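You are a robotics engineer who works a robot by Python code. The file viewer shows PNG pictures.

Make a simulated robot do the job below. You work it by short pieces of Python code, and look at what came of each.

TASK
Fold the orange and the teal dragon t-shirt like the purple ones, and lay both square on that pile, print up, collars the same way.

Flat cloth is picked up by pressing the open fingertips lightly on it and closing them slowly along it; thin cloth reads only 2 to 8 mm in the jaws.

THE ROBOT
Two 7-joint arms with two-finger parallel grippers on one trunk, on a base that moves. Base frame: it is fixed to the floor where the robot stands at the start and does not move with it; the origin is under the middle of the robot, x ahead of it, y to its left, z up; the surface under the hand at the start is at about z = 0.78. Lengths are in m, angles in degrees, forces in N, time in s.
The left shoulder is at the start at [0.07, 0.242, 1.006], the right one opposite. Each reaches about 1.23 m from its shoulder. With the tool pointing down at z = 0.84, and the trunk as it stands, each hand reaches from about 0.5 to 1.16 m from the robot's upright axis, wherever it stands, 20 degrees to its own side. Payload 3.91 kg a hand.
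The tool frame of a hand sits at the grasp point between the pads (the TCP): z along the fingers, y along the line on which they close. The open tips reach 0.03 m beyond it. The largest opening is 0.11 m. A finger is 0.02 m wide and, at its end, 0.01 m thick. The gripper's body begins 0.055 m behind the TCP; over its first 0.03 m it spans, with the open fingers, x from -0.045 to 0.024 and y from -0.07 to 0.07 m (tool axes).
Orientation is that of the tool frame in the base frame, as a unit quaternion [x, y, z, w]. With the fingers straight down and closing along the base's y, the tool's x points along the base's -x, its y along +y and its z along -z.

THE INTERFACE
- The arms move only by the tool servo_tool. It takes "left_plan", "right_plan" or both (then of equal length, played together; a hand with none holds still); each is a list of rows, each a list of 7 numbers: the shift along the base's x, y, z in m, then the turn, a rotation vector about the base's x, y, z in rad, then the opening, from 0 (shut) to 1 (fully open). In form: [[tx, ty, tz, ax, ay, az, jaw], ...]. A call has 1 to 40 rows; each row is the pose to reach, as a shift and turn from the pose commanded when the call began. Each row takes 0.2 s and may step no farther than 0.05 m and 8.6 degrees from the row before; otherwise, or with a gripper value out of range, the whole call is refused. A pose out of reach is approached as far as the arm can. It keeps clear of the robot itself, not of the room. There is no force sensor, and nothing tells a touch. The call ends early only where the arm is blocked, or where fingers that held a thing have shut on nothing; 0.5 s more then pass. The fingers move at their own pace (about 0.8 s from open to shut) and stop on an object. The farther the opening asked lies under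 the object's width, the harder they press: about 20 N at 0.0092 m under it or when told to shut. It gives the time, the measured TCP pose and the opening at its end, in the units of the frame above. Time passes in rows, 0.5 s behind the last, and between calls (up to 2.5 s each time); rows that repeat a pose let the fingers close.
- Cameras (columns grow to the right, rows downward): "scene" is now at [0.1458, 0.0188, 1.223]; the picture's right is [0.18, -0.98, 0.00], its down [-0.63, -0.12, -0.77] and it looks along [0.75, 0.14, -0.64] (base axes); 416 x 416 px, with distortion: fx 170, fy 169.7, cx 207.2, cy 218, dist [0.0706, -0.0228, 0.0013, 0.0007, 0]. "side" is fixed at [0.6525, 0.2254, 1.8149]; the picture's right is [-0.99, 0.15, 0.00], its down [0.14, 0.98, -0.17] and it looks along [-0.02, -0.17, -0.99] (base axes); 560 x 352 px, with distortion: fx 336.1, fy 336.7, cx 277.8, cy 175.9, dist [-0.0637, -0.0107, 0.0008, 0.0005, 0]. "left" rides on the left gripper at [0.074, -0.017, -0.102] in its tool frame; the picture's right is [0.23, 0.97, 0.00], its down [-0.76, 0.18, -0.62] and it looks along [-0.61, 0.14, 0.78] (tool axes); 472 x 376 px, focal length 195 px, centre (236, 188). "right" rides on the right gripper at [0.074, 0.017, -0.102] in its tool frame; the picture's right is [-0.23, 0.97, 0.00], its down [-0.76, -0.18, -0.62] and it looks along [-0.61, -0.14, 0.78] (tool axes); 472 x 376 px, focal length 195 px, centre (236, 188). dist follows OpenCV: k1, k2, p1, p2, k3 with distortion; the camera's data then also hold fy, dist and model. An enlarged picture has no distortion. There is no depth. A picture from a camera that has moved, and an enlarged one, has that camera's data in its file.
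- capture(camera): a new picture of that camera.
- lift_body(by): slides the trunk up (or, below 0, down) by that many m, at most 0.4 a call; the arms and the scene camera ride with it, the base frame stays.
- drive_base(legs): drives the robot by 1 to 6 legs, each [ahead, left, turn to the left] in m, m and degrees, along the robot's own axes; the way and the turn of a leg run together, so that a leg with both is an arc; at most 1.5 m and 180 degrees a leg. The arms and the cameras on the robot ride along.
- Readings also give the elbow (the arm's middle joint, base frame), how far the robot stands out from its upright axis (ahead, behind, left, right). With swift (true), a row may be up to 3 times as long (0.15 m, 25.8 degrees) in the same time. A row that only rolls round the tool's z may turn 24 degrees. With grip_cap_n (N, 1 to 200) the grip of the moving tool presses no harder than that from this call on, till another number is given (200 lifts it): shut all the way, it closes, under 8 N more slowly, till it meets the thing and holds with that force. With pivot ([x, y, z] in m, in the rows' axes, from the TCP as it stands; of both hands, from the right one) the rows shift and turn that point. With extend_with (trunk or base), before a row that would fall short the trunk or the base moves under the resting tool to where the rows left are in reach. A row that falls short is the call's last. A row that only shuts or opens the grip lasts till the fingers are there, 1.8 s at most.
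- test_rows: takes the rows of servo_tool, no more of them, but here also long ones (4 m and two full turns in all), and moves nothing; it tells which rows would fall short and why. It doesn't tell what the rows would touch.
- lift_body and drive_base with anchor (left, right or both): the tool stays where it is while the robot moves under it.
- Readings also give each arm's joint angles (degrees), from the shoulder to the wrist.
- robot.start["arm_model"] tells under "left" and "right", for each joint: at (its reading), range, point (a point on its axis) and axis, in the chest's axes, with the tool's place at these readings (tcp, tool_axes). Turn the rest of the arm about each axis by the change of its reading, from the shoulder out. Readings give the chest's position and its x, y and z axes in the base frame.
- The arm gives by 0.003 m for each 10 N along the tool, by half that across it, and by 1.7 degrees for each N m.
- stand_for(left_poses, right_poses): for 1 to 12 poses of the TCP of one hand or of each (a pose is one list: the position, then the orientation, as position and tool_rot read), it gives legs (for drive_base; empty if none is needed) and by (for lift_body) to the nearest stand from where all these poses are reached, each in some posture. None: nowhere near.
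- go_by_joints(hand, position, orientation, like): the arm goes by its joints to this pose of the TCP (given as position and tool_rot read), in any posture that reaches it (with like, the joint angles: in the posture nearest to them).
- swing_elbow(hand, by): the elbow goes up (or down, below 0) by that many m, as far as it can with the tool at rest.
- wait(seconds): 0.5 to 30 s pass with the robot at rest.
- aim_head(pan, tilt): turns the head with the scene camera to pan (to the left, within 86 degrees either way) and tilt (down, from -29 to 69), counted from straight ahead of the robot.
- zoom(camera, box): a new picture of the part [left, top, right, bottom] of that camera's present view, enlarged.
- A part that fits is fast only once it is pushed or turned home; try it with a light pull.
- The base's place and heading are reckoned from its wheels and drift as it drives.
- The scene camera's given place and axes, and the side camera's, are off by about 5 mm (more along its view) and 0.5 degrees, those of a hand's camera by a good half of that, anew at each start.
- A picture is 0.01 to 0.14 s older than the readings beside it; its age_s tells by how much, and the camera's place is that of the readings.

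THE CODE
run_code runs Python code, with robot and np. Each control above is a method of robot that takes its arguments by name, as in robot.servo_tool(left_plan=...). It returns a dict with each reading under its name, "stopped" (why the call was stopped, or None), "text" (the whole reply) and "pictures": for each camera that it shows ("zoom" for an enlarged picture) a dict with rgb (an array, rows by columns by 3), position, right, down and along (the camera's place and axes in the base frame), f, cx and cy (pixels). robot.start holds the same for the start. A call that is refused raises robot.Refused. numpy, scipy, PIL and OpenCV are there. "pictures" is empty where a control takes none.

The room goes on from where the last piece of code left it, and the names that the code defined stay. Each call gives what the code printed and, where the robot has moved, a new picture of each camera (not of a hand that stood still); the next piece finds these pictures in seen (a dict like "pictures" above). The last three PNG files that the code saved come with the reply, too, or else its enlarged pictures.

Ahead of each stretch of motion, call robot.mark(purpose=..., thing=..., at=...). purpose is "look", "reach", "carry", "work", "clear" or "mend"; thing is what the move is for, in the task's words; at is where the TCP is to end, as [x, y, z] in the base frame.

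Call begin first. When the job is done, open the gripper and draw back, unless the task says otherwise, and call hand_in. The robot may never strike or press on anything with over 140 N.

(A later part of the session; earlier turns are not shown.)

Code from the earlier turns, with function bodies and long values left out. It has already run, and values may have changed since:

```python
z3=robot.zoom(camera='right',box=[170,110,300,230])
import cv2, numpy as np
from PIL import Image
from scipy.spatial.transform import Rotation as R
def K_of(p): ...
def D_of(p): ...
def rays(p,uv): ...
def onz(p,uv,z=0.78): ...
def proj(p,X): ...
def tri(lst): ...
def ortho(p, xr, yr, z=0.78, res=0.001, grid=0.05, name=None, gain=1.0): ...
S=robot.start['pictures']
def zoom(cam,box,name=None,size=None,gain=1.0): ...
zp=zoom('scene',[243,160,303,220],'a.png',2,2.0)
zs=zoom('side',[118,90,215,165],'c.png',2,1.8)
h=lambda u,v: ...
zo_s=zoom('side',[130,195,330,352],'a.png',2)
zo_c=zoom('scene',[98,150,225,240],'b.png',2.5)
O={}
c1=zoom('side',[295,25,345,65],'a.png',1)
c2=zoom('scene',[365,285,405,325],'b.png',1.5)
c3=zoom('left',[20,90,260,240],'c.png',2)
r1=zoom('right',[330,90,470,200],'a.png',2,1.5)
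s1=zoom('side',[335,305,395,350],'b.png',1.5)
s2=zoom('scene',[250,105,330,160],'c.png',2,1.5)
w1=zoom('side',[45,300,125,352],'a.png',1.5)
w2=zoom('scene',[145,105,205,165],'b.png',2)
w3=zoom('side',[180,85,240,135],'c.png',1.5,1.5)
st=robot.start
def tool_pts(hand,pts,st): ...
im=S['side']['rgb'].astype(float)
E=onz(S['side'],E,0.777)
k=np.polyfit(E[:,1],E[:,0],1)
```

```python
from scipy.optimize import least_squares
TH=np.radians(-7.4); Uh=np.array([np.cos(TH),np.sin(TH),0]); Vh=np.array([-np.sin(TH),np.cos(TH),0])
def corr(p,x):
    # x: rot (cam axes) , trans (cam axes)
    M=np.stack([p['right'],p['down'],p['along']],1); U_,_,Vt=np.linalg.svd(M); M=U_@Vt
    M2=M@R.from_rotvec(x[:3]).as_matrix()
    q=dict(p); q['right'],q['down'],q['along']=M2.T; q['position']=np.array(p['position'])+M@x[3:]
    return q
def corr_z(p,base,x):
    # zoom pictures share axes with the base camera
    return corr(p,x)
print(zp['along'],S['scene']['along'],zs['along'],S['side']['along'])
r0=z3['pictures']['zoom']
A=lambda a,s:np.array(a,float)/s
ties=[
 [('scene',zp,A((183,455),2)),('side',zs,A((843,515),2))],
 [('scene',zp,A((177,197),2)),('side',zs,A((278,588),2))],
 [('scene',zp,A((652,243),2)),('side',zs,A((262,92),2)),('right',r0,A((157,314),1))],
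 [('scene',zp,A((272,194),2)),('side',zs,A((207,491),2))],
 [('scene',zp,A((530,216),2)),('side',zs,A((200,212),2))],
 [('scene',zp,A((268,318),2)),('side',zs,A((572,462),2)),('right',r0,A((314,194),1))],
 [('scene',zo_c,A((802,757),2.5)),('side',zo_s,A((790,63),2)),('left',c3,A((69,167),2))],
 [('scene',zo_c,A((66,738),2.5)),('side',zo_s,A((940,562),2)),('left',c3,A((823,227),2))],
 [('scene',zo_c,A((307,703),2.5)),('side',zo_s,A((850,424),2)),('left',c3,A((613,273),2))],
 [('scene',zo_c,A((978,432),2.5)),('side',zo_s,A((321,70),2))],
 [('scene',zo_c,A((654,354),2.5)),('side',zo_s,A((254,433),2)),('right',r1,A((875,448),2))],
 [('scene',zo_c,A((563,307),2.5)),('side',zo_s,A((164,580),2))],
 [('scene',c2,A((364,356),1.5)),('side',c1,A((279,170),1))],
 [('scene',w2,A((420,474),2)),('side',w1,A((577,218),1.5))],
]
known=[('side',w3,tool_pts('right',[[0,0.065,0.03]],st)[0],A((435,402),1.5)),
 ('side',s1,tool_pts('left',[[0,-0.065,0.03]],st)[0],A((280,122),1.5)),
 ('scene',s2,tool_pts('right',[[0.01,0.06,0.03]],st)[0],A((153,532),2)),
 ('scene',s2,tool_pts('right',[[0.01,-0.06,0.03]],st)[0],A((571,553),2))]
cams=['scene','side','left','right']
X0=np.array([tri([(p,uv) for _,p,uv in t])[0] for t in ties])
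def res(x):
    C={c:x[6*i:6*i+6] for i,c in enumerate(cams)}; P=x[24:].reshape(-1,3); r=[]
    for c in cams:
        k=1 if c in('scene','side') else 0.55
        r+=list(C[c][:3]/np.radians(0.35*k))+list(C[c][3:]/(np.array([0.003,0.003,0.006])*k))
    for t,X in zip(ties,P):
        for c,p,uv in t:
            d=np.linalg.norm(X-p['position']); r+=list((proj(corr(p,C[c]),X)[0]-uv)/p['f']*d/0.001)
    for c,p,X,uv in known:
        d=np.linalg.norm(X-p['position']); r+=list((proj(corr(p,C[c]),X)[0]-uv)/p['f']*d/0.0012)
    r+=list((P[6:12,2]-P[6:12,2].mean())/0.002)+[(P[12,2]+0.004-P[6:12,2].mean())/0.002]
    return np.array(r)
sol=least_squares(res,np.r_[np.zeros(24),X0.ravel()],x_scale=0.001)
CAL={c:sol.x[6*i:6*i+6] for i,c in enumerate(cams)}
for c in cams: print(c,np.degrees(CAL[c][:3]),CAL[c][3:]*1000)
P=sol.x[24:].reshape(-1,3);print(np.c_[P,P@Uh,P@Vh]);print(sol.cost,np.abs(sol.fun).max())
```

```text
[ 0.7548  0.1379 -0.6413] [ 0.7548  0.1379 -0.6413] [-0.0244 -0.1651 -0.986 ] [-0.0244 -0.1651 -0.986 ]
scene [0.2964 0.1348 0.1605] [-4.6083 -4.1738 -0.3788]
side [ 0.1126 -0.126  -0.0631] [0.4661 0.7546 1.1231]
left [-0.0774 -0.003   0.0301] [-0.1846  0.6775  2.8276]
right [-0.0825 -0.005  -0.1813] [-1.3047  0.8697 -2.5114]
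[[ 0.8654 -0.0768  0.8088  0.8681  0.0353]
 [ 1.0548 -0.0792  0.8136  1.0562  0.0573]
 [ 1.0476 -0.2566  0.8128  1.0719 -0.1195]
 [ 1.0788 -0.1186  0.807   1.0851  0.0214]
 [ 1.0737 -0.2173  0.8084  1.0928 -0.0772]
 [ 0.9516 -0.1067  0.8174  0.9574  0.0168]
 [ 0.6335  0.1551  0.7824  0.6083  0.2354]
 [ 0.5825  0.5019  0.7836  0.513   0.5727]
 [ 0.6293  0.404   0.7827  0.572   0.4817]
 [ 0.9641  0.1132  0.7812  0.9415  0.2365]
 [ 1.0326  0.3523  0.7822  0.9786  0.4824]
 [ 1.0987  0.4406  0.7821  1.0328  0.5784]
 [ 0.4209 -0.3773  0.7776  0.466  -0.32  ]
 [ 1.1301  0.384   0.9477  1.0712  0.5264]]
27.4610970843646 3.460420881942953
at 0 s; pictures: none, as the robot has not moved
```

```python
zc=corr(zo_c,CAL['scene'])
for n,a in [('colN',(166,494)),('colF',(279,413)),('shN',(124,578)),('shF',(408,364)),('pitN',(320,658)),('pitF',(620,376))]:
    X=onz(zc,[np.array(a)/2.5],0.783)[0];print(n,X@Uh,X@Vh)
robot.mark(purpose='look',thing='free way to the left of the base',at=list(st['left_position']))
r=robot.aim_head(pan=60,tilt=35)
print(r['text'])
```

```text
colN 0.7160308274090419 0.6803215266003813
colF 0.8234872114809566 0.6788371934215248
shN 0.6347673304894714 0.6421198159524711
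shF 0.9114233616484577 0.6377177877261323
pitN 0.6052434351306105 0.4958808730718016
pitF 0.9393848483491808 0.48950660646508265
time_s: 1.6
left_position: [0.5126, 0.4995, 1.0479]
left_tool_rot: [0.001, 1.0, -0.001, -0.001]
left_grip_width: 0.1102
left_joint angles: [8.6, 107.2, 10.6, 123.9, 114.9, -95.7, 35.5]
left_elbow: [0.081, 0.757, 1.177]
right_position: [0.7721, -0.1158, 1.0821]
right_tool_rot: [0.001, 1.0, -0.003, -0.001]
right_grip_width: 0.1102
right_joint angles: [114.8, 35.8, -94.7, 95.5, -69.4, 97.9, -119.6]
right_elbow: [0.489, -0.529, 1.197]
trunk travel left (down, up): [-0.451, 0.489]
robot x, y, heading: [0.0029, -0.0002, -0.2]
stands out: [0.83, 0.27, 0.86, 0.61]
chest position: [0.0075, 0.0024, 1.0054]
chest axes: [[1.0, -0.0002, -0.0074], [0.0002, 1.0, -0.0024], [0.0074, 0.0024, 1.0]]
head pan, tilt: [59.9, 35.0]
at 2 s; pictures: scene, side
```

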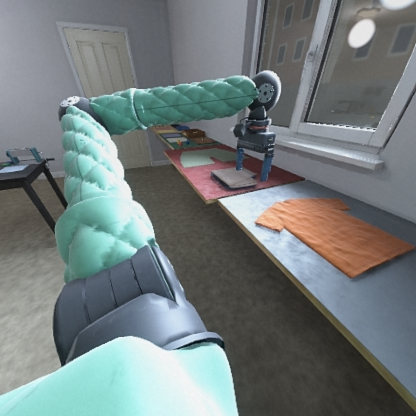

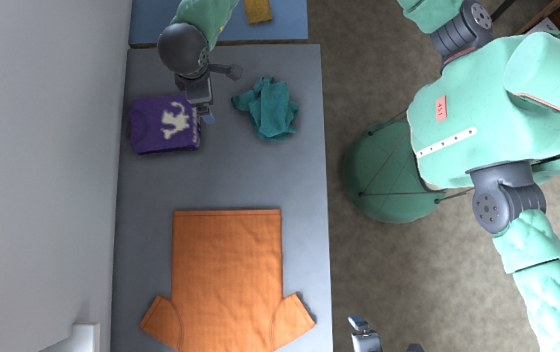

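```python
AM=robot.start['arm_model']
def fk(hand,q):
    m=AM[hand]; Rm=np.eye(3); t=np.zeros(3); pts=[]
    for i in range(7):
        p=np.array(m['point'][i]); a=np.array(m['axis'][i]); a=a/np.linalg.norm(a)
        pts.append(Rm@p+t)
        Ri=R.from_rotvec(a*np.radians(q[i]-m['at'][i])).as_matrix()
        t=t+Rm@(p-Ri@p); Rm=Rm@Ri
    return Rm@np.array(m['tcp'])+t, Rm@np.array(m['tool_axes']).T, np.array(pts)
R0=R.from_quat([0,1,0,0])
def ori(psi=0,tilt=0,tdir=0):
    # table frame; fingers lean by tilt toward direction tdir (deg from +u)
    d=np.radians(tdir); ax=np.array([np.sin(d),-np.cos(d),0])
    return R.from_rotvec(ax*np.radians(tilt))*R.from_euler('z',psi,degrees=True)*R0
print(ori(0,30,0).apply([0,0,1]),ori(-90).apply([1,0,0]))
def ik(hand,p,Rt,q0,w=0.002):
    rg=np.array(AM[hand]['range']); q0=np.array(q0,float)
    def f(q):
        P_,M,_=fk(hand,q)
        return np.r_[(P_-p)*100,(R.from_matrix(M)*Rt.inv()).as_rotvec()*20,(q-q0)*w]
    s=least_squares(f,np.clip(q0,rg[:,0]+4,rg[:,1]-4),bounds=(rg[:,0]+3,rg[:,1]-3))
    return s.x,np.linalg.norm(s.fun[:3])/100,np.degrees(np.linalg.norm(s.fun[3:6])/20)
poses=[('left',(1.005,0.57,0.808),ori(-90)),('right',(0.925,0.26,0.808),ori(-90)),
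('left',(0.70,0.57,0.82),ori(-90,40,0)),('right',(0.78,0.26,0.82),ori(-90,40,0)),
('left',(0.54,0.57,0.808),ori(-90)),('right',(0.62,0.26,0.808),ori(-90)),
('left',(0.84,0.57,0.83),ori(-90,40,180)),('right',(0.77,0.26,0.83),ori(-90,40,180)),
('left',(0.85,0.63,0.808),ori(-90)),('right',(0.70,0.63,0.808),ori(-90)),
('left',(1.04,0.04,0.86),ori(0,15,0)),('right',(1.05,-0.1,0.86),ori(0,15,0)),('right',(0.62,-0.08,0.83),ori(0))]
for (u0,v0,dz) in [(0.08,0.18,0.15),(0.10,0.20,0.2)]:
    print(u0,v0,dz)
    for hnd,p,Rt in poses:
        q,e,er=ik(hnd,np.array(p)-[u0+0.014,v0,0.995+dz],Rt,AM[hnd]['at'])
        print(hnd,p,q.round(0),round(e,4),round(er,1))
```

```text
[ 0.5    0.    -0.866] [-0.  1.  0.]
0.08 0.18 0.15
left (1.005, 0.57, 0.808) [ 58.  39. -51.  74.  62. -99. -66.] 0.0 0.0
right (0.925, 0.26, 0.808) [  90.   14. -107.   80.  -86.   73.  -25.] 0.0 0.0
left (0.7, 0.57, 0.82) [ 11.  71. -28. 133.  34. -66. -34.] 0.0 0.0
right (0.78, 0.26, 0.82) [  67.   23.  -87.  115. -151.   93.   -1.] 0.0 0.0
left (0.54, 0.57, 0.808) [  6.  76. -22. 139.  69. -90. -38.] 0.0 0.0
right (0.62, 0.26, 0.808) [  81.   22.  -99.  120. -103.   84.    9.] 0.0 0.0
left (0.84, 0.57, 0.83) [  79.   49.  -93.   81.  107. -112.  -55.] 0.0 0.0
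right (0.77, 0.26, 0.83) [  96.   12. -118.   84.  -43.   83.  -33.] 0.0 0.0
left (0.85, 0.63, 0.808) [  43.   54.  -41.   98.   66. -100.  -60.] 0.0 0.0
right (0.7, 0.63, 0.808) [  91.  -20. -109.   70.  -82.   73.   -1.] 0.0 0.0
left (1.04, 0.04, 0.86) [-63. 144.  51. 108.  84. -25.  74.] 0.2736 31.8
right (1.05, -0.1, 0.86) [  93.   39. -107.   79.  -95.   65. -138.] 0.0 0.0
right (0.62, -0.08, 0.83) [  93.   62. -111.  133. -102.   76. -108.] 0.0 0.0
0.1 0.2 0.2
left (1.005, 0.57, 0.808) [ 54.  39. -51.  77.  61. -96. -64.] 0.0 0.0
right (0.925, 0.26, 0.808) [  86.   16. -107.   82.  -91.   72.  -23.] 0.0 0.0
left (0.7, 0.57, 0.82) [  8.  69. -32. 133.  26. -65. -31.] 0.0 0.0
right (0.78, 0.26, 0.82) [  62.   25.  -88.  116. -157.   92.   -1.] 0.0 0.0
left (0.54, 0.57, 0.808) [  4.  74. -28. 139.  62. -88. -36.] 0.0 0.0
right (0.62, 0.26, 0.808) [  73.   25.  -98.  122. -110.   86.    9.] 0.0 0.0
left (0.84, 0.57, 0.83) [  70.   49.  -85.   83.  102. -112.  -52.] 0.0 0.0
right (0.77, 0.26, 0.83) [  93.   14. -119.   87.  -47.   80.  -32.] 0.0 0.0
left (0.85, 0.63, 0.808) [ 39.  54. -42. 100.  64. -97. -58.] 0.0 0.0
right (0.7, 0.63, 0.808) [  85.  -18. -108.   74.  -90.   73.    2.] 0.0 0.0
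left (1.04, 0.04, 0.86) [-63. 144.  49. 111.  81. -23.  78.] 0.3016 31.9
right (1.05, -0.1, 0.86) [  90.   41. -108.   81.  -97.   62. -137.] 0.0 0.0
right (0.62, -0.08, 0.83) [  89.   65. -114.  134. -108.   73. -108.] 0.0 0.0
at 2 s; pictures: none, as the robot has not moved
```

```python
for (u0,v0,dz) in [(0.07,0.22,0.17),(0.07,0.25,0.17)]:
    print(u0,v0,dz)
    for hnd,p,Rt in poses[4:6]+poses[8:]+[('left',(1.04,0.04,0.86),ori(0,0,0))]:
        q,e,er=ik(hnd,np.array(p)-[u0+0.014,v0,0.995+dz],Rt,[70,30,-70,80,80,-80,0] if hnd=='left' else AM[hnd]['at'])
        print(hnd,p,q.round(0),round(e,4),round(er,1))
```

```text
0.07 0.22 0.17
left (0.54, 0.57, 0.808) [ 59.  78. -82. 138.  69. -80. -29.] 0.0 0.0
right (0.62, 0.26, 0.808) [  79.   27.  -99.  121. -106.   83.    6.] 0.0 0.0
left (0.85, 0.63, 0.808) [ 67.  59. -77.  97.  78. -84. -52.] 0.0 0.0
right (0.7, 0.63, 0.808) [  88.  -15. -108.   74.  -86.   73.   -1.] 0.0 0.0
left (1.04, 0.04, 0.86) [ 75.   0. -77.  57.  58. -83.  55.] 0.0 0.0
right (1.05, -0.1, 0.86) [  91.   40. -107.   76.  -94.   63. -142.] 0.0 0.0
right (0.62, -0.08, 0.83) [  92.   66. -113.  131. -103.   74. -113.] 0.0 0.0
left (1.04, 0.04, 0.86) [ 77.  -5. -77.  43.  71. -90.  47.] 0.0 0.0
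0.07 0.25 0.17
left (0.54, 0.57, 0.808) [ 59.  75. -82. 139.  68. -82. -25.] 0.0 0.0
right (0.62, 0.26, 0.808) [  79.   30.  -99.  123. -106.   83.    4.] 0.0 0.0
left (0.85, 0.63, 0.808) [ 67.  57. -78.  98.  77. -85. -50.] 0.0 0.0
right (0.7, 0.63, 0.808) [  88.  -12. -107.   79.  -88.   73.    1.] 0.0 0.0
left (1.04, 0.04, 0.86) [ 75.  -3. -78.  53.  59. -83.  55.] 0.0 0.0
right (1.05, -0.1, 0.86) [  91.   42. -107.   75.  -94.   63. -144.] 0.0 0.0
right (0.62, -0.08, 0.83) [  93.   69. -113.  131. -102.   74. -117.] 0.0 0.0
left (1.04, 0.04, 0.86) [ 78.  -9. -77.  38.  71. -90.  46.] 0.0 0.0
at 2 s; pictures: none, as the robot has not moved
```

```python
d=0.07*Uh[:2]+0.22*Vh[:2]-np.array([0.0029,-0.0002])
a=np.radians(-0.2-3.6); leg=np.array([[np.cos(a),np.sin(a)],[-np.sin(a),np.cos(a)]])@d
print(leg)
robot.mark(purpose='reach',thing='orange t-shirt',at=[0.666,0.64,1.05])
r=robot.aim_head(pan=0,tilt=42)
r=robot.drive_base(legs=[[float(leg[0]),float(leg[1]),-7.2]])
print(r['stopped'],r['robot x, y, heading'])
r=robot.lift_body(by=0.17,anchor='both')
print(r['text']); last=r
```

```text
[0.0808 0.2152]
None [0.0931, 0.2061, -7.4]
time_s: 8.9
left_position: [0.672, 0.6328, 1.047]
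left_tool_rot: [0.067, 0.998, -0.001, -0.001]
left_grip_width: 0.1102
left_joint angles: [12.1, 98.4, -8.0, 130.1, 98.7, -87.7, 38.5]
left_elbow: [0.291, 0.966, 1.255]
right_position: [0.8461, -0.0111, 1.0814]
right_tool_rot: [0.067, 0.998, -0.003, -0.001]
right_grip_width: 0.1102
right_joint angles: [105.9, 37.9, -99.9, 102.3, -78.2, 87.4, -116.9]
right_elbow: [0.523, -0.402, 1.293]
trunk travel left (down, up): [-0.621, 0.319]
robot x, y, heading: [0.093, 0.206, -7.4]
stands out: [0.83, 0.27, 0.87, 0.63]
chest position: [0.106, 0.2086, 1.1748]
chest axes: [[0.9909, -0.1341, -0.0077], [0.1341, 0.991, -0.0025], [0.0079, 0.0014, 1.0]]
head pan, tilt: [0.0, 42.1]
at 9 s; pictures: scene, right, left, side
```

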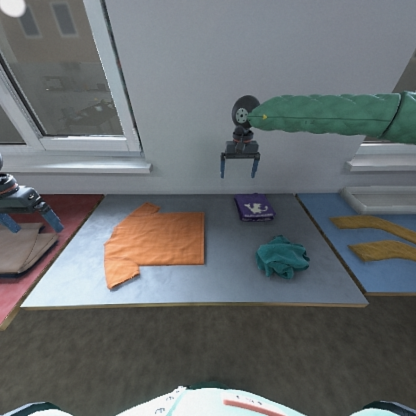

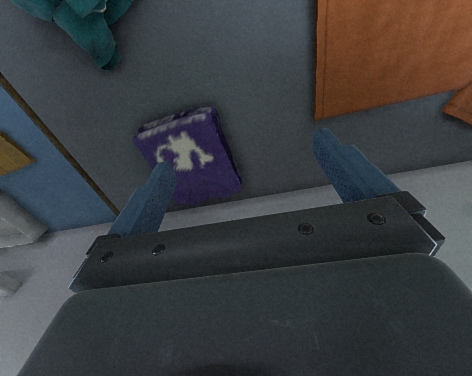

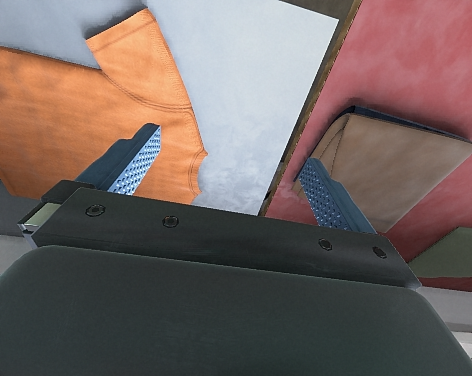

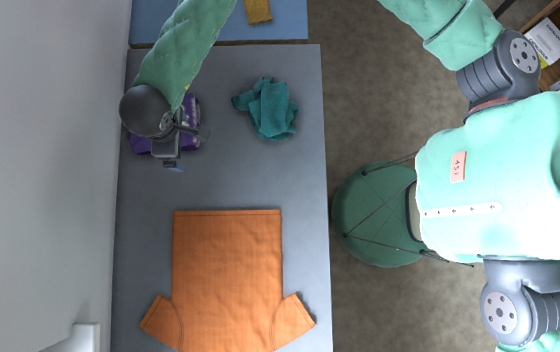

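```python
k1=zoom('scene',[95,185,215,305],'a.png',2.5)
k2=zoom('left',[70,0,230,130],'b.png',2)
k3=zoom('right',[300,20,472,157],'c.png',2,1.4)
print(seen['scene']['along'],seen['scene']['position'])
```

```text
[ 0.7303 -0.0998 -0.6758] [0.2427 0.1907 1.3884]
at 9 s; pictures: a.png, b.png, c.png
```

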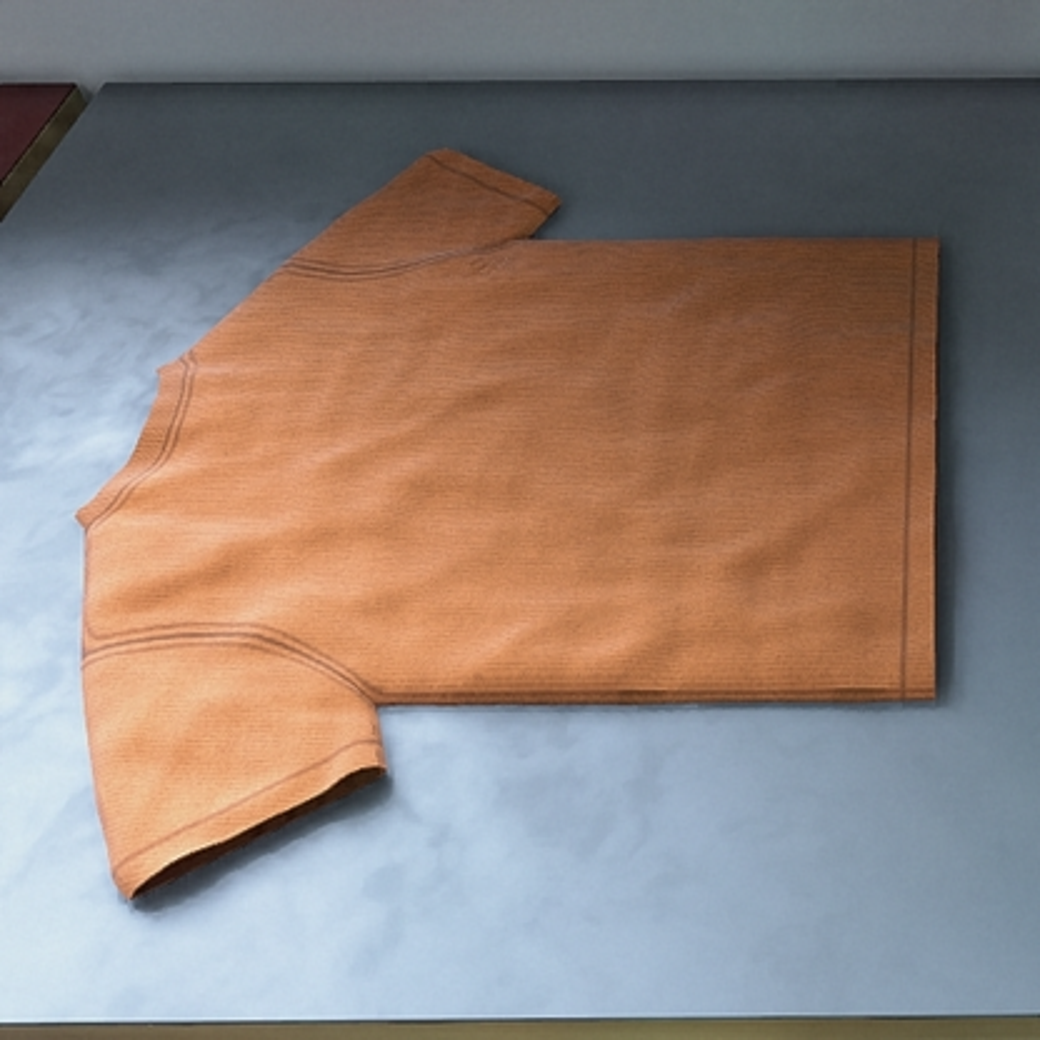

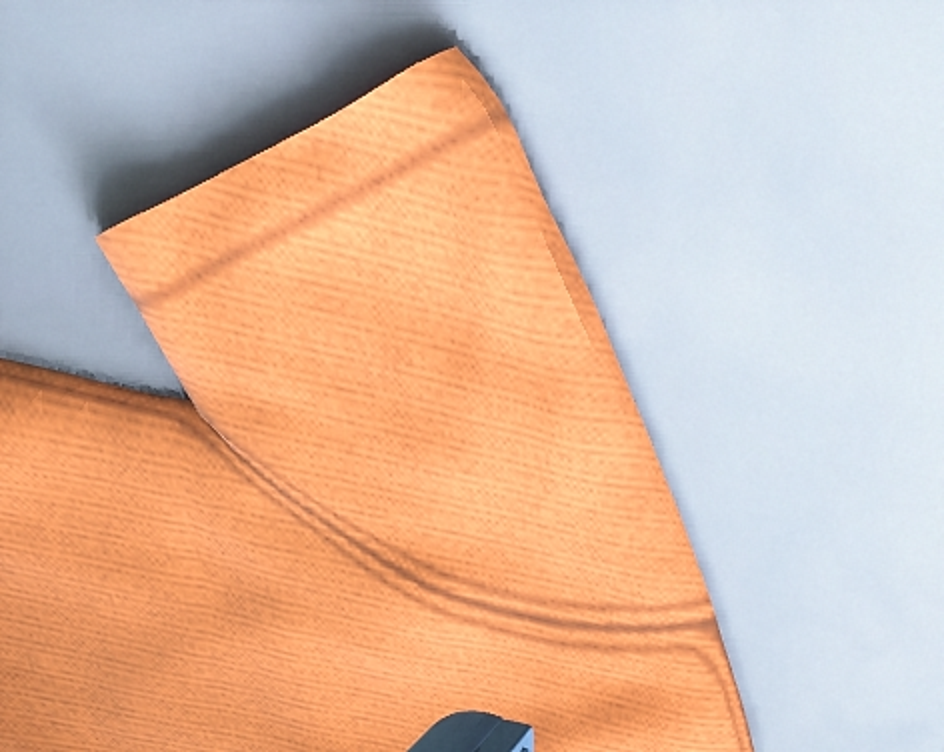

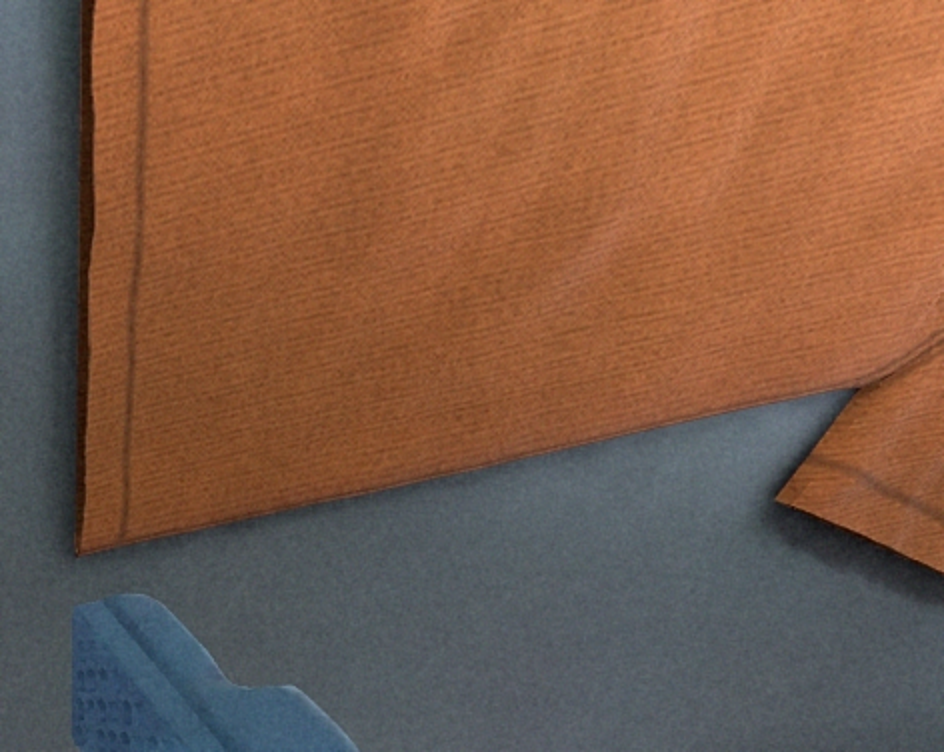

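```python
ties2=[list(t) for t in ties]
ties2[6]+=[('scene2',k1,A((935,698),2.5))]
ties2[7]+=[('scene2',k1,A((130,899),2.5)),('left2',k2,A((456,46),2))]
ties2[8]+=[('scene2',k1,A((386,769),2.5)),('left2',k2,A((96,237),2))]
ties2[9]+=[('scene2',k1,A((938,241),2.5)),('right2',k3,A((78,554),2))]
ties2[10]+=[('scene2',k1,A((560,201),2.5)),('right2',k3,A((777,500),2))]
ties2[11]+=[('scene2',k1,A((446,149),2.5))]
ties2+=[[('scene',zo_c,A((166,494),2.5)),('scene2',k1,A((76,517),2.5))],[('scene',zo_c,A((279,413),2.5)),('scene2',k1,A((159,369),2.5))]]
def move_cam(p,Rm,t):
    q=dict(p)
    for k in('right','down','along'): q[k]=Rm@p[k]
    q['position']=Rm@p['position']+t
    return q
def drift(dd):
    Rm=R.from_euler('z',dd[2]).as_matrix(); c=np.array([0.093,0.206,0]); return Rm,c-Rm@c+np.array([dd[0],dd[1],0])
def res2(x):
    C={c:x[6*i:6*i+6] for i,c in enumerate(cams)}; dd=x[24:27]; P=x[27:].reshape(-1,3); r=list(dd/[0.01,0.01,0.02])
    for c in cams:
        k=1 if c in('scene','side') else 0.55
        r+=list(C[c][:3]/np.radians(0.35*k))+list(C[c][3:]/(np.array([0.003,0.003,0.006])*k))
    for t,X in zip(ties2,P):
        for c,p,uv in t:
            q=corr(p,C[c.rstrip('2')])
            if c.endswith('2'): q=move_cam(q,*drift(dd))
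            d=np.linalg.norm(X-p['position']); r+=list((proj(q,X)[0]-uv)/p['f']*d/0.001)
    for c,p,X,uv in known:
        d=np.linalg.norm(X-p['position']); r+=list((proj(corr(p,C[c]),X)[0]-uv)/p['f']*d/0.0012)
    r+=list((P[6:12,2]-P[6:12,2].mean())/0.002)+[(P[12,2]+0.004-P[6:12,2].mean())/0.002]+list((P[14:16,2]-P[6:12,2].mean())/0.003)
    return np.array(r)
sol2=least_squares(res2,np.r_[sol.x[:24],0,0,0,sol.x[24:],O['colN'],O['colF']],x_scale=0.001)
CAL={c:sol2.x[6*i:6*i+6] for i,c in enumerate(cams)}
for c in cams: print(c,np.degrees(CAL[c][:3]),CAL[c][3:]*1000)
DD=sol2.x[24:27];print('drift',DD[:2]*1000,np.degrees(DD[2]))
P=sol2.x[27:].reshape(-1,3);print(np.c_[P@Uh,P@Vh,P[:,2]]);print(sol2.cost,np.abs(sol2.fun).max())
```

```text
scene [0.3172 0.0151 0.2999] [-3.9023 -4.8889 -0.5569]
side [ 0.0773 -0.0126 -0.0092] [-0.7302  0.6243  2.3956]
left [-0.1187 -0.0014  0.0804] [-0.1719  0.8628  1.5274]
right [-0.08    0.1307 -0.1477] [-2.1323 -0.2769 -3.3673]
drift [ 0.4643 -1.9854] 0.20915544501351252
[[ 0.8663  0.0361  0.8102]
 [ 1.0537  0.0579  0.815 ]
 [ 1.0693 -0.1184  0.8137]
 [ 1.0825  0.0222  0.8083]
 [ 1.0901 -0.0761  0.8094]
 [ 0.9553  0.0174  0.8185]
 [ 0.6073  0.2359  0.7841]
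 [ 0.5129  0.5728  0.785 ]
 [ 0.5713  0.4814  0.7854]
 [ 0.9403  0.2373  0.7823]
 [ 0.9765  0.4824  0.7845]
 [ 1.0309  0.5753  0.7854]
 [ 0.4649 -0.3175  0.779 ]
 [ 1.0687  0.5251  0.9502]
 [ 0.7182  0.6844  0.7833]
 [ 0.8276  0.6847  0.7823]]
56.3287999467434 5.987434065440779
at 9 s; pictures: none, as the robot has not moved
```

```python
from scipy.spatial.transform import Slerp
from scipy.interpolate import CubicSpline, PchipInterpolator
Rw=R.from_euler('z',-TH).as_matrix()
Rd,td=drift(DD)
RT=Rw@Rd; tT=Rw@td          # told -> table
def toT(p): return RT@np.array(p)+tT
def toB(p): return RT.T@(np.array(p)-tT)
def camT(cam,p):
    q=corr(p,CAL[cam])
    return move_cam(q,Rw,np.zeros(3)) if cam=='side' else move_cam(q,RT,tT)
def Z(cam,box,name=None,size=None,gain=1.0):
    return camT(cam,zoom(cam,box,name,size,gain))
def cap(cam):
    return camT(cam,robot.capture(camera=cam)['pictures'][cam])
ZT=0.780
def meas(hand,r):
    Rm=R.from_matrix(RT)*R.from_quat(r[hand+'_tool_rot']); return toT(r[hand+'_position'])+Rm.apply([0,0,0.03]),Rm,r[hand+'_grip_width']
CMD={h_:meas(h_,last) for h_ in('left','right')}   # tip point, rotation, opening (m), table frame
def rows_of(hand,tr):
    p0,Q0,_=CMD[hand]; c0=p0-Q0.apply([0,0,0.03]); out=[]
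    for p,Q,w in tr:
        c=np.array(p)-Q.apply([0,0,0.03])
        out.append([float(x) for x in np.r_[RT.T@(c-c0),RT.T@(Q*Q0.inv()).as_rotvec(),min(1,max(0,w/0.11))]])
    return out
def path(hand,wps,n,ease=True,start=None,ts=None):
    W=[start or CMD[hand]]+list(wps)
    Pp=np.array([w[0] for w in W],float); Qs=R.concatenate([w[1] for w in W]); ws=np.array([w[2] for w in W])
    if ts is None:
        dl=np.maximum(np.linalg.norm(np.diff(Pp,axis=0),axis=1)/0.05,np.degrees((Qs[1:]*Qs[:-1].inv()).magnitude())/8.6)+1e-3
        t=np.r_[0,np.cumsum(dl)]/dl.sum()
    else: t=np.r_[0,ts]/ts[-1]
    s=np.arange(1,n+1)/n
    if ease: s=s-0.35*np.sin(2*np.pi*s)/(2*np.pi)
    s=np.clip(s,0,1); t[-1]=1
    pp=PchipInterpolator(t,Pp)(s); qq=Slerp(t,Qs)(s); ww=np.interp(s,t,ws)
    return [(pp[i],qq[i],ww[i]) for i in range(n)]
def steps(hand,tr):
    Lq=[CMD[hand]]+tr; c=np.array([np.array(p)-Q.apply([0,0,0.03]) for p,Q,w in Lq])
    return round(np.linalg.norm(np.diff(c,axis=0),axis=1).max(),4),round(max(np.degrees((b[1]*a[1].inv()).magnitude()) for a,b in zip(Lq,Lq[1:])),1)
def plans(L,Rr):
    kw={}
    if L and Rr:
        n=max(len(L),len(Rr)); L=L+[L[-1]]*(n-len(L)); Rr=Rr+[Rr[-1]]*(n-len(Rr))
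    if L: kw['left_plan']=rows_of('left',L)
    if Rr: kw['right_plan']=rows_of('right',Rr)
    return kw
def test(L=None,Rr=None):
    if L: print('steps L',len(L),steps('left',L))
    if Rr: print('steps R',len(Rr),steps('right',Rr))
    print(robot.test_rows(**plans(L,Rr))['text'])
def status(r):
    for h_ in('left','right'):
        p,Q,w=meas(h_,r); print(h_,'tip',p,'err mm',((p-CMD[h_][0])*1000).round(1),'rot',round(np.degrees((Q*CMD[h_][1].inv()).magnitude()),1),'w',w,r[h_+'_joint angles'])
def go(L=None,Rr=None,**kw):
    global last
    r=robot.servo_tool(**plans(L,Rr),**kw); last=r
    if L: CMD['left']=L[-1]
    if Rr: CMD['right']=Rr[-1]
    if r['stopped']: print('STOPPED',r['stopped'],r['text'])
    status(r); return r
def mark(purpose,thing,tr):
    p,Q,w=tr[-1]; robot.mark(purpose=purpose,thing=thing,at=[round(float(x),3) for x in toB(np.array(p)-Q.apply([0,0,0.03]))])
print(CMD['left'][0],CMD['right'][0],(CMD['right'][1]*R0.inv()).as_euler('zyx',degrees=True))
g=Z('scene',[200,88,295,183],'a.png',2,1.6)
# outline scale: cut the rays with the plane u = tool's u
def onu(p,uv,u):
    d=rays(p,uv); t=(u-p['position'][0])/d[:,0]; return p['position']+d*t[:,None]
im=np.array(Image.open('a.png'))
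for dz in (0,0.05,0.1,0.15,0.2,0.25):
    for dv in (-0.05,0,0.05):
        q=proj(g,CMD['right'][0]+[0,dv,dz])[0]*2; cv2.circle(im,tuple(int(x) for x in q),3,(255,0,0),-1)
Image.fromarray(im).save('a.png')
g2=Z('side',[110,75,220,180],'b.png',1.5,1.6)
im=np.array(Image.open('b.png'))
for du,dv in [(0.05,0),(-0.05,0),(0,0.05),(0,-0.05),(0,0)]:
    q=proj(g2,CMD['right'][0]+[du,dv,0.22])[0]*1.5; cv2.circle(im,tuple(int(x) for x in q),3,(255,0,0),-1)
for du in(-0.01,0.01):
    q=proj(g2,CMD['right'][0]+[du,0.065,0])[0]*1.5; cv2.circle(im,tuple(int(x) for x in q),3,(255,255,0),-1)
Image.fromarray(im).save('b.png')
```

```text
[0.5837 0.714  1.017 ] [0.8416 0.0987 1.0514] [-0.0721  0.0917 -0.3505]
at 9 s; pictures: a.png, b.png
```

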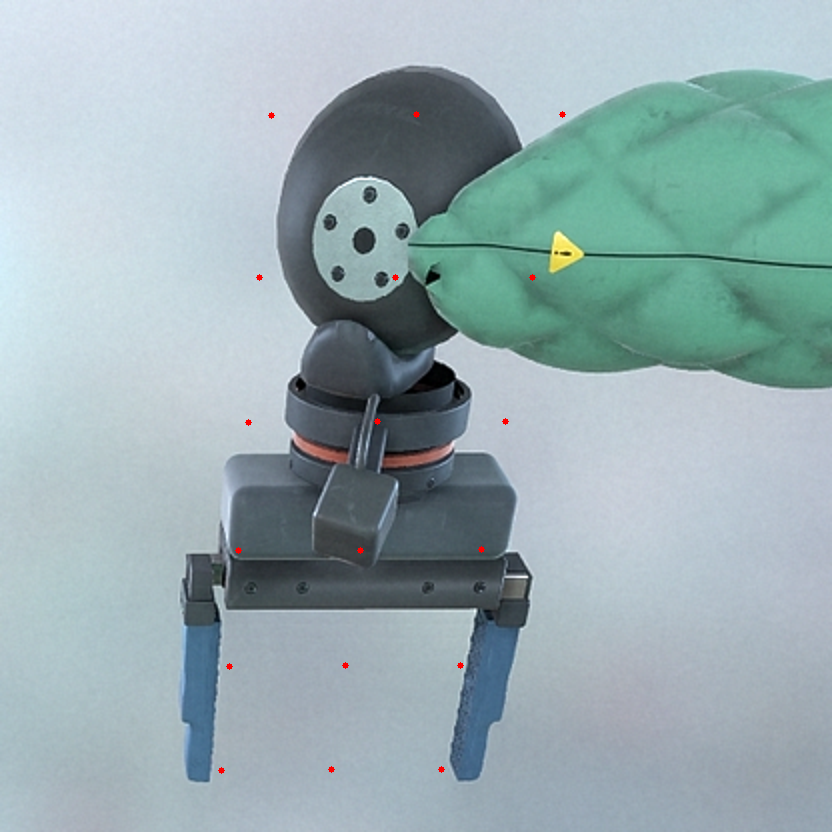

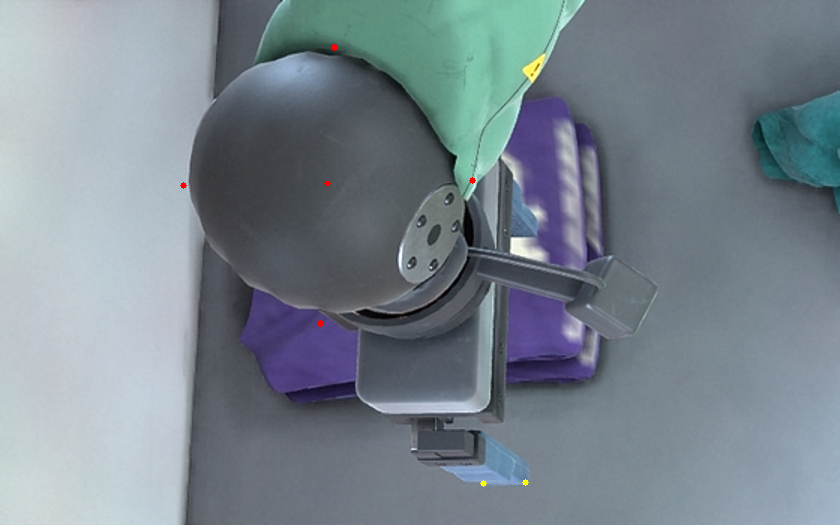

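```python
Q9=ori(-90)
L=path('left',[((0.90,0.58,0.88),ori(-75),0.05),((1.004,0.555,0.800),Q9,0.04)],16)
Rr=path('right',[((0.90,0.23,0.88),ori(-75),0.05),((0.925,0.257,0.800),Q9,0.038)],16)
test(L,Rr)
```

```text
steps L 16 (np.float64(0.0421), np.float64(8.2))
steps R 16 (np.float64(0.0278), np.float64(7.6))
left hand would fall short: row 14, 15, 16 (row 14: joint 1, 2 at its end (1 is at the shoulder); short by 0.005 m and 1.0 degrees; another posture of the arm reaches the last pose; with extend_with the robot looks for a place from which the rows are in reach)
at 9 s; pictures: scene, side
```

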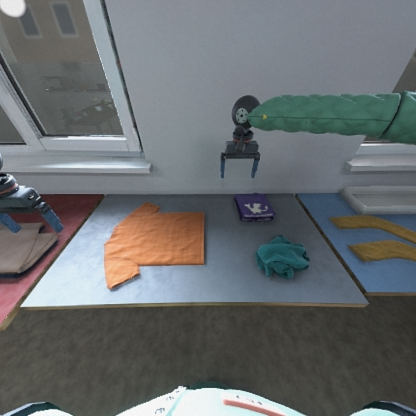

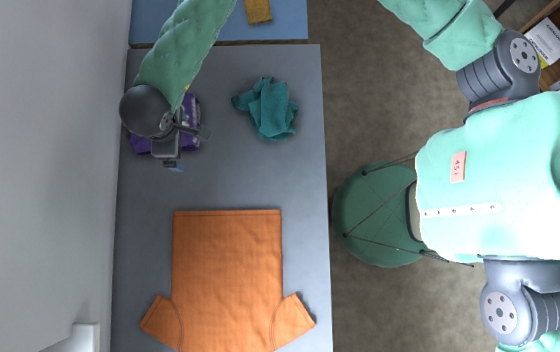

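```python
def chest(r=None):
    r=r or last; Mc=np.array(r['chest axes']).T; return RT@Mc,toT(r['chest position'])
def fkT(hand,q):
    Mc,c=chest(); p,M,pts=fk(hand,q); Q=R.from_matrix(Mc@M); return Mc@p+c+Q.apply([0,0,0.03]),Q,pts@Mc.T+c
def ikT(hand,tip,Q,q0,w=0.002):
    Mc,c=chest(); return ik(hand,Mc.T@(np.array(tip)-Q.apply([0,0,0.03])-c),R.from_matrix(Mc.T)*Q,q0,w)
print(fkT('left',last['left_joint angles'])[0],CMD['left'][0])
q0=np.array(last['left_joint angles'])
for guess in ([90,45,-100,90,90,-80,-45],[75,45,-85,90,80,-85,-50]):
    q1,e,er=ikT('left',(0.90,0.565,0.88),Q9,guess);print(q1.round(0),e,er)
    for s in np.linspace(0,1,6):
        p,Q,pts=fkT('left',q0+s*(q1-q0));print(p,Q.apply([0,0,1]),'elbow',pts[3])
print(fkT('right',last['right_joint angles'])[2][3])
```

```text
[0.5777 0.7123 1.023 ] [0.5837 0.714  1.017 ]
[  91.   52. -100.   93.   90.  -81.  -49.] 4.4441600733853967e-07 0.00015332966194273588
[0.5777 0.7123 1.023 ] [ 0.006   0.0014 -1.    ] elbow [0.1632 0.9944 1.2554]
[0.6244 0.7237 0.9667] [ 0.0126 -0.1506 -0.9885] elbow [0.1837 0.9991 1.1691]
[0.6862 0.6957 0.9116] [-0.0021 -0.2481 -0.9687] elbow [0.2455 0.9862 1.1062]
[0.7564 0.6425 0.8733] [-0.0302 -0.263  -0.9643] elbow [0.3333 0.9573 1.0831]
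[0.8277 0.5899 0.8602] [-0.0411 -0.1798 -0.9828] elbow [0.4266 0.9148 1.1075]
[0.9    0.565  0.8799] [-0.  0. -1.] elbow [0.5043 0.8618 1.1773]
[ 79.  52. -82.  93.  83. -89. -49.] 5.615341789886877e-07 6.198911047144122e-05
[0.5777 0.7123 1.023 ] [ 0.006   0.0014 -1.    ] elbow [0.1632 0.9944 1.2554]
[0.6255 0.7321 0.9744] [ 0.0205 -0.1145 -0.9932] elbow [0.1833 0.9991 1.1699]
[0.686  0.7169 0.9234] [ 0.013  -0.1906 -0.9816] elbow [0.2391 0.9869 1.1026]
[0.7558 0.6731 0.8848] [-0.009  -0.2055 -0.9786] elbow [0.32   0.9589 1.0664]
[0.8283 0.6161 0.8685] [-0.0229 -0.1433 -0.9894] elbow [0.4115 0.9167 1.0689]
[0.9    0.565  0.8799] [ 0.  0. -1.] elbow [0.4975 0.8626 1.1112]
[ 0.5742 -0.3305  1.2924]
at 9 s; pictures: none, as the robot has not moved
```

```python
def by_joints(hand,tip,Q,like):
    global last
    Qb=R.from_matrix(RT.T)*Q
    r=robot.go_by_joints(hand=hand,position=[float(x) for x in toB(np.array(tip)-Q.apply([0,0,0.03]))],orientation=[float(x) for x in Qb.as_quat()],like=[float(x) for x in like])
    last=r; CMD[hand]=(np.array(tip,float),Q,CMD[hand][2])
    if r['stopped']: print('STOPPED',r['stopped'])
    status(r); return r
mark('reach','orange t-shirt, far sleeve and hem corner',L)
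r=by_joints('left',(0.90,0.565,0.89),Q9,[88,52,-95,93,88,-83,-49])
L=path('left',[((0.97,0.557,0.825),Q9,0.05),((1.004,0.555,0.800),Q9,0.04)],15)
Rr=path('right',[((0.90,0.23,0.88),ori(-75),0.05),((0.925,0.257,0.800),Q9,0.038)],15)
t=robot.test_rows(**plans(L,Rr))['text'];print(t,steps('right',Rr))
if 'fall short' not in t: r=go(L,Rr)
```

```text
left tip [0.9    0.5654 0.8894] err mm [-0.   0.4 -0.6] rot 0.4 w 0.1102 [86.6, 53.4, -91.3, 95.2, 87.1, -85.7, -48.2]
right tip [0.8418 0.0985 1.0521] err mm [ 0.2 -0.2  0.7] rot 0.0 w 0.1102 [106.2, 37.9, -99.9, 102.7, -78.1, 87.5, -116.6]
every row is in reach (np.float64(0.0297), np.float64(8.1))
left tip [1.0038 0.555  0.7997] err mm [-0.2  0.  -0.3] rot 0.3 w 0.0394 [81.5, 42.4, -92.0, 75.4, 85.5, -80.2, -56.4]
right tip [0.9234 0.2565 0.8018] err mm [-1.6 -0.5  1.8] rot 0.3 w 0.0381 [92.5, 17.2, -109.8, 82.1, -85.4, 71.0, -26.1]
at 20 s; pictures: scene, right, left, side
```

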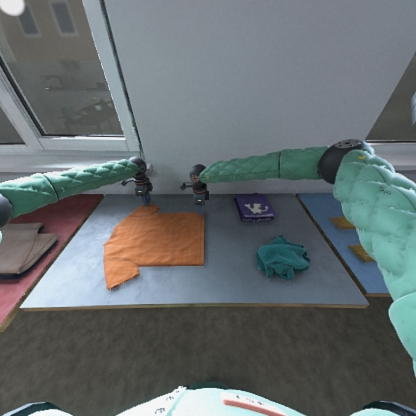

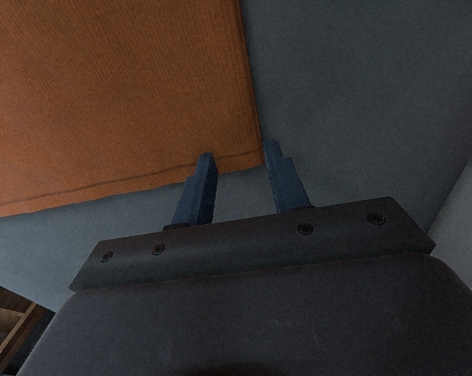

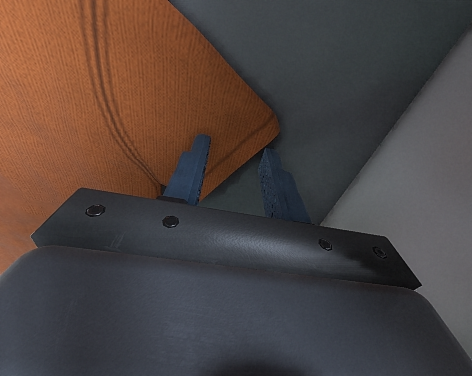

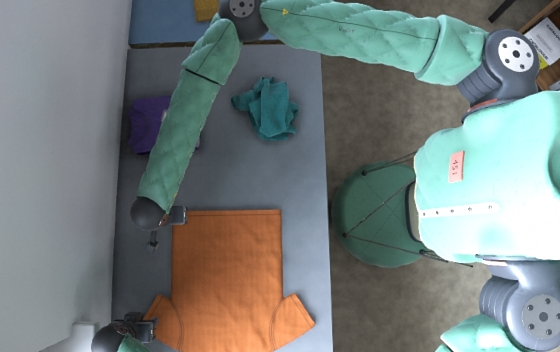

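```python
pl=camT('left',seen['left']);pr=camT('right',seen['right'])
print('hemF',onz(pr,[(265,164)],0.783),'slv tip',onz(pl,[(280,131),(276,115)],0.784))
print(tri([(pr,(265,164)),(camT('scene',k1),A((938,241),2.5))]))
print(tri([(pr,(265,164)),(camT('side',zo_s),A((321,70),2))]))
def overlay(p,name,hand,gain=1.8,z=0.782,sc=2):
    im=np.clip(p['rgb'].astype(float)*gain,0,255).astype(np.uint8); im=cv2.resize(im,None,fx=sc,fy=sc,interpolation=cv2.INTER_CUBIC)
    tp,Q,w=CMD[hand]
    for sgn in(1,-1):
        c=np.array([tp+Q.apply([a,sgn*(w/2+b),0]) for a,b in[(-.01,0),(.01,0),(.01,.01),(-.01,.01)]])
        cv2.polylines(im,[(proj(p,c)*sc).astype(np.int32)],True,(0,255,255),1)
        c[:,2]=z; cv2.polylines(im,[(proj(p,c)*sc).astype(np.int32)],True,(0,255,0),1)
    Image.fromarray(im).save(name)
overlay(Z('left',[160,80,330,215]),'a.png','left');overlay(Z('right',[160,80,330,215]),'b.png','right')
```

```text
hemF [[0.9433 0.234  0.783 ]] slv tip [[1.034  0.5768 0.784 ]
 [1.0266 0.5878 0.784 ]]
(array([0.9421, 0.2358, 0.7812]), [array([-1.7714, -2.4032]), array([ 1.3031, -1.1461])])
(array([0.9416, 0.2354, 0.7833]), [array([-2.0175, -0.7341]), array([-1.2845, -0.5921])])
at 20 s; pictures: a.png, b.png
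```

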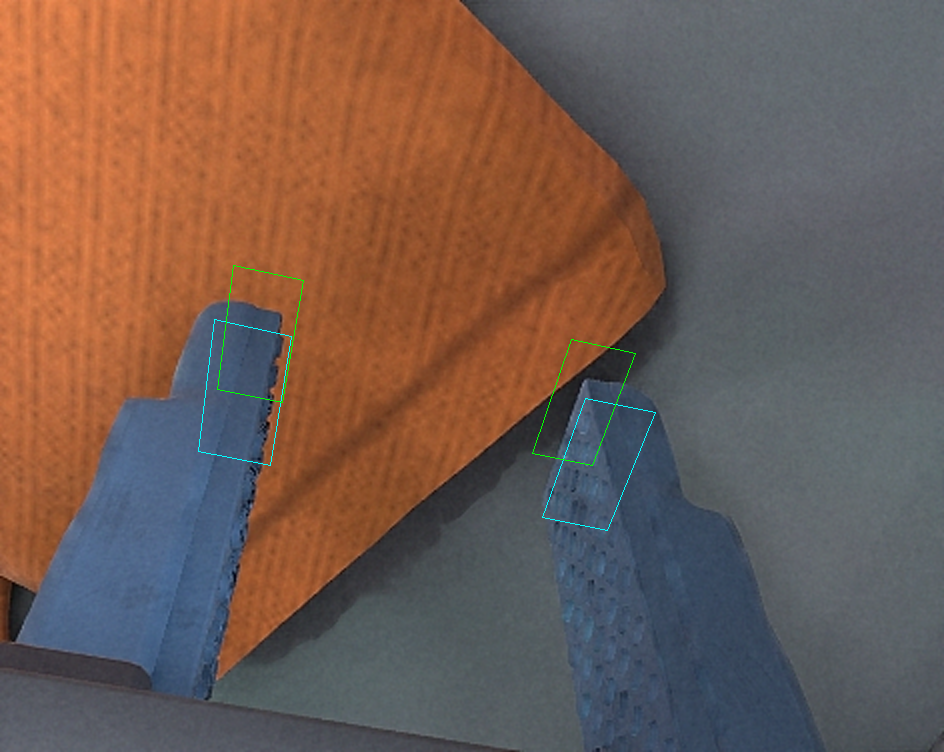

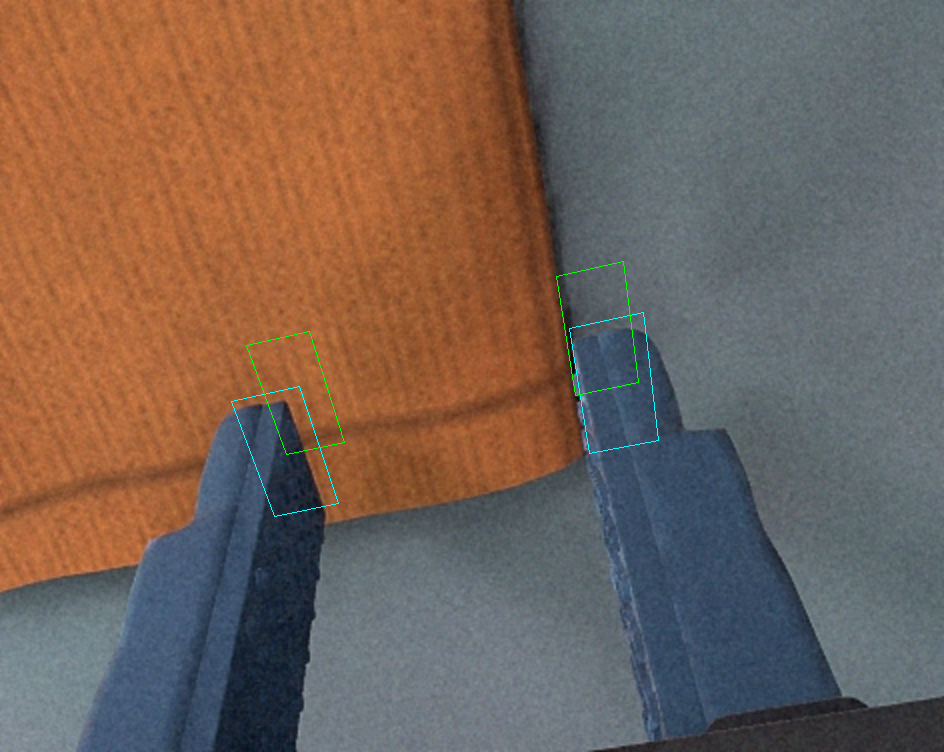

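```python
L=path('left',[((1.007,0.555,0.779),Q9,0.04)],4)
Rr=path('right',[((0.927,0.257,0.779),Q9,0.038)],4)
r=go(L,Rr)
overlay(Z('left',[160,80,330,215]),'a.png','left');overlay(Z('right',[160,80,330,215]),'b.png','right')
```

```text
left tip [1.0068 0.5554 0.7824] err mm [-0.2  0.4  3.4] rot 0.2 w 0.0394 [80.2, 41.7, -91.9, 73.9, 84.9, -79.3, -57.1]
right tip [0.9253 0.2562 0.7819] err mm [-1.7 -0.8  2.9] rot 0.3 w 0.0381 [91.1, 16.7, -110.1, 80.8, -86.2, 70.1, -26.6]
at 21 s; pictures: scene, right, left, side, a.png, b.png
```

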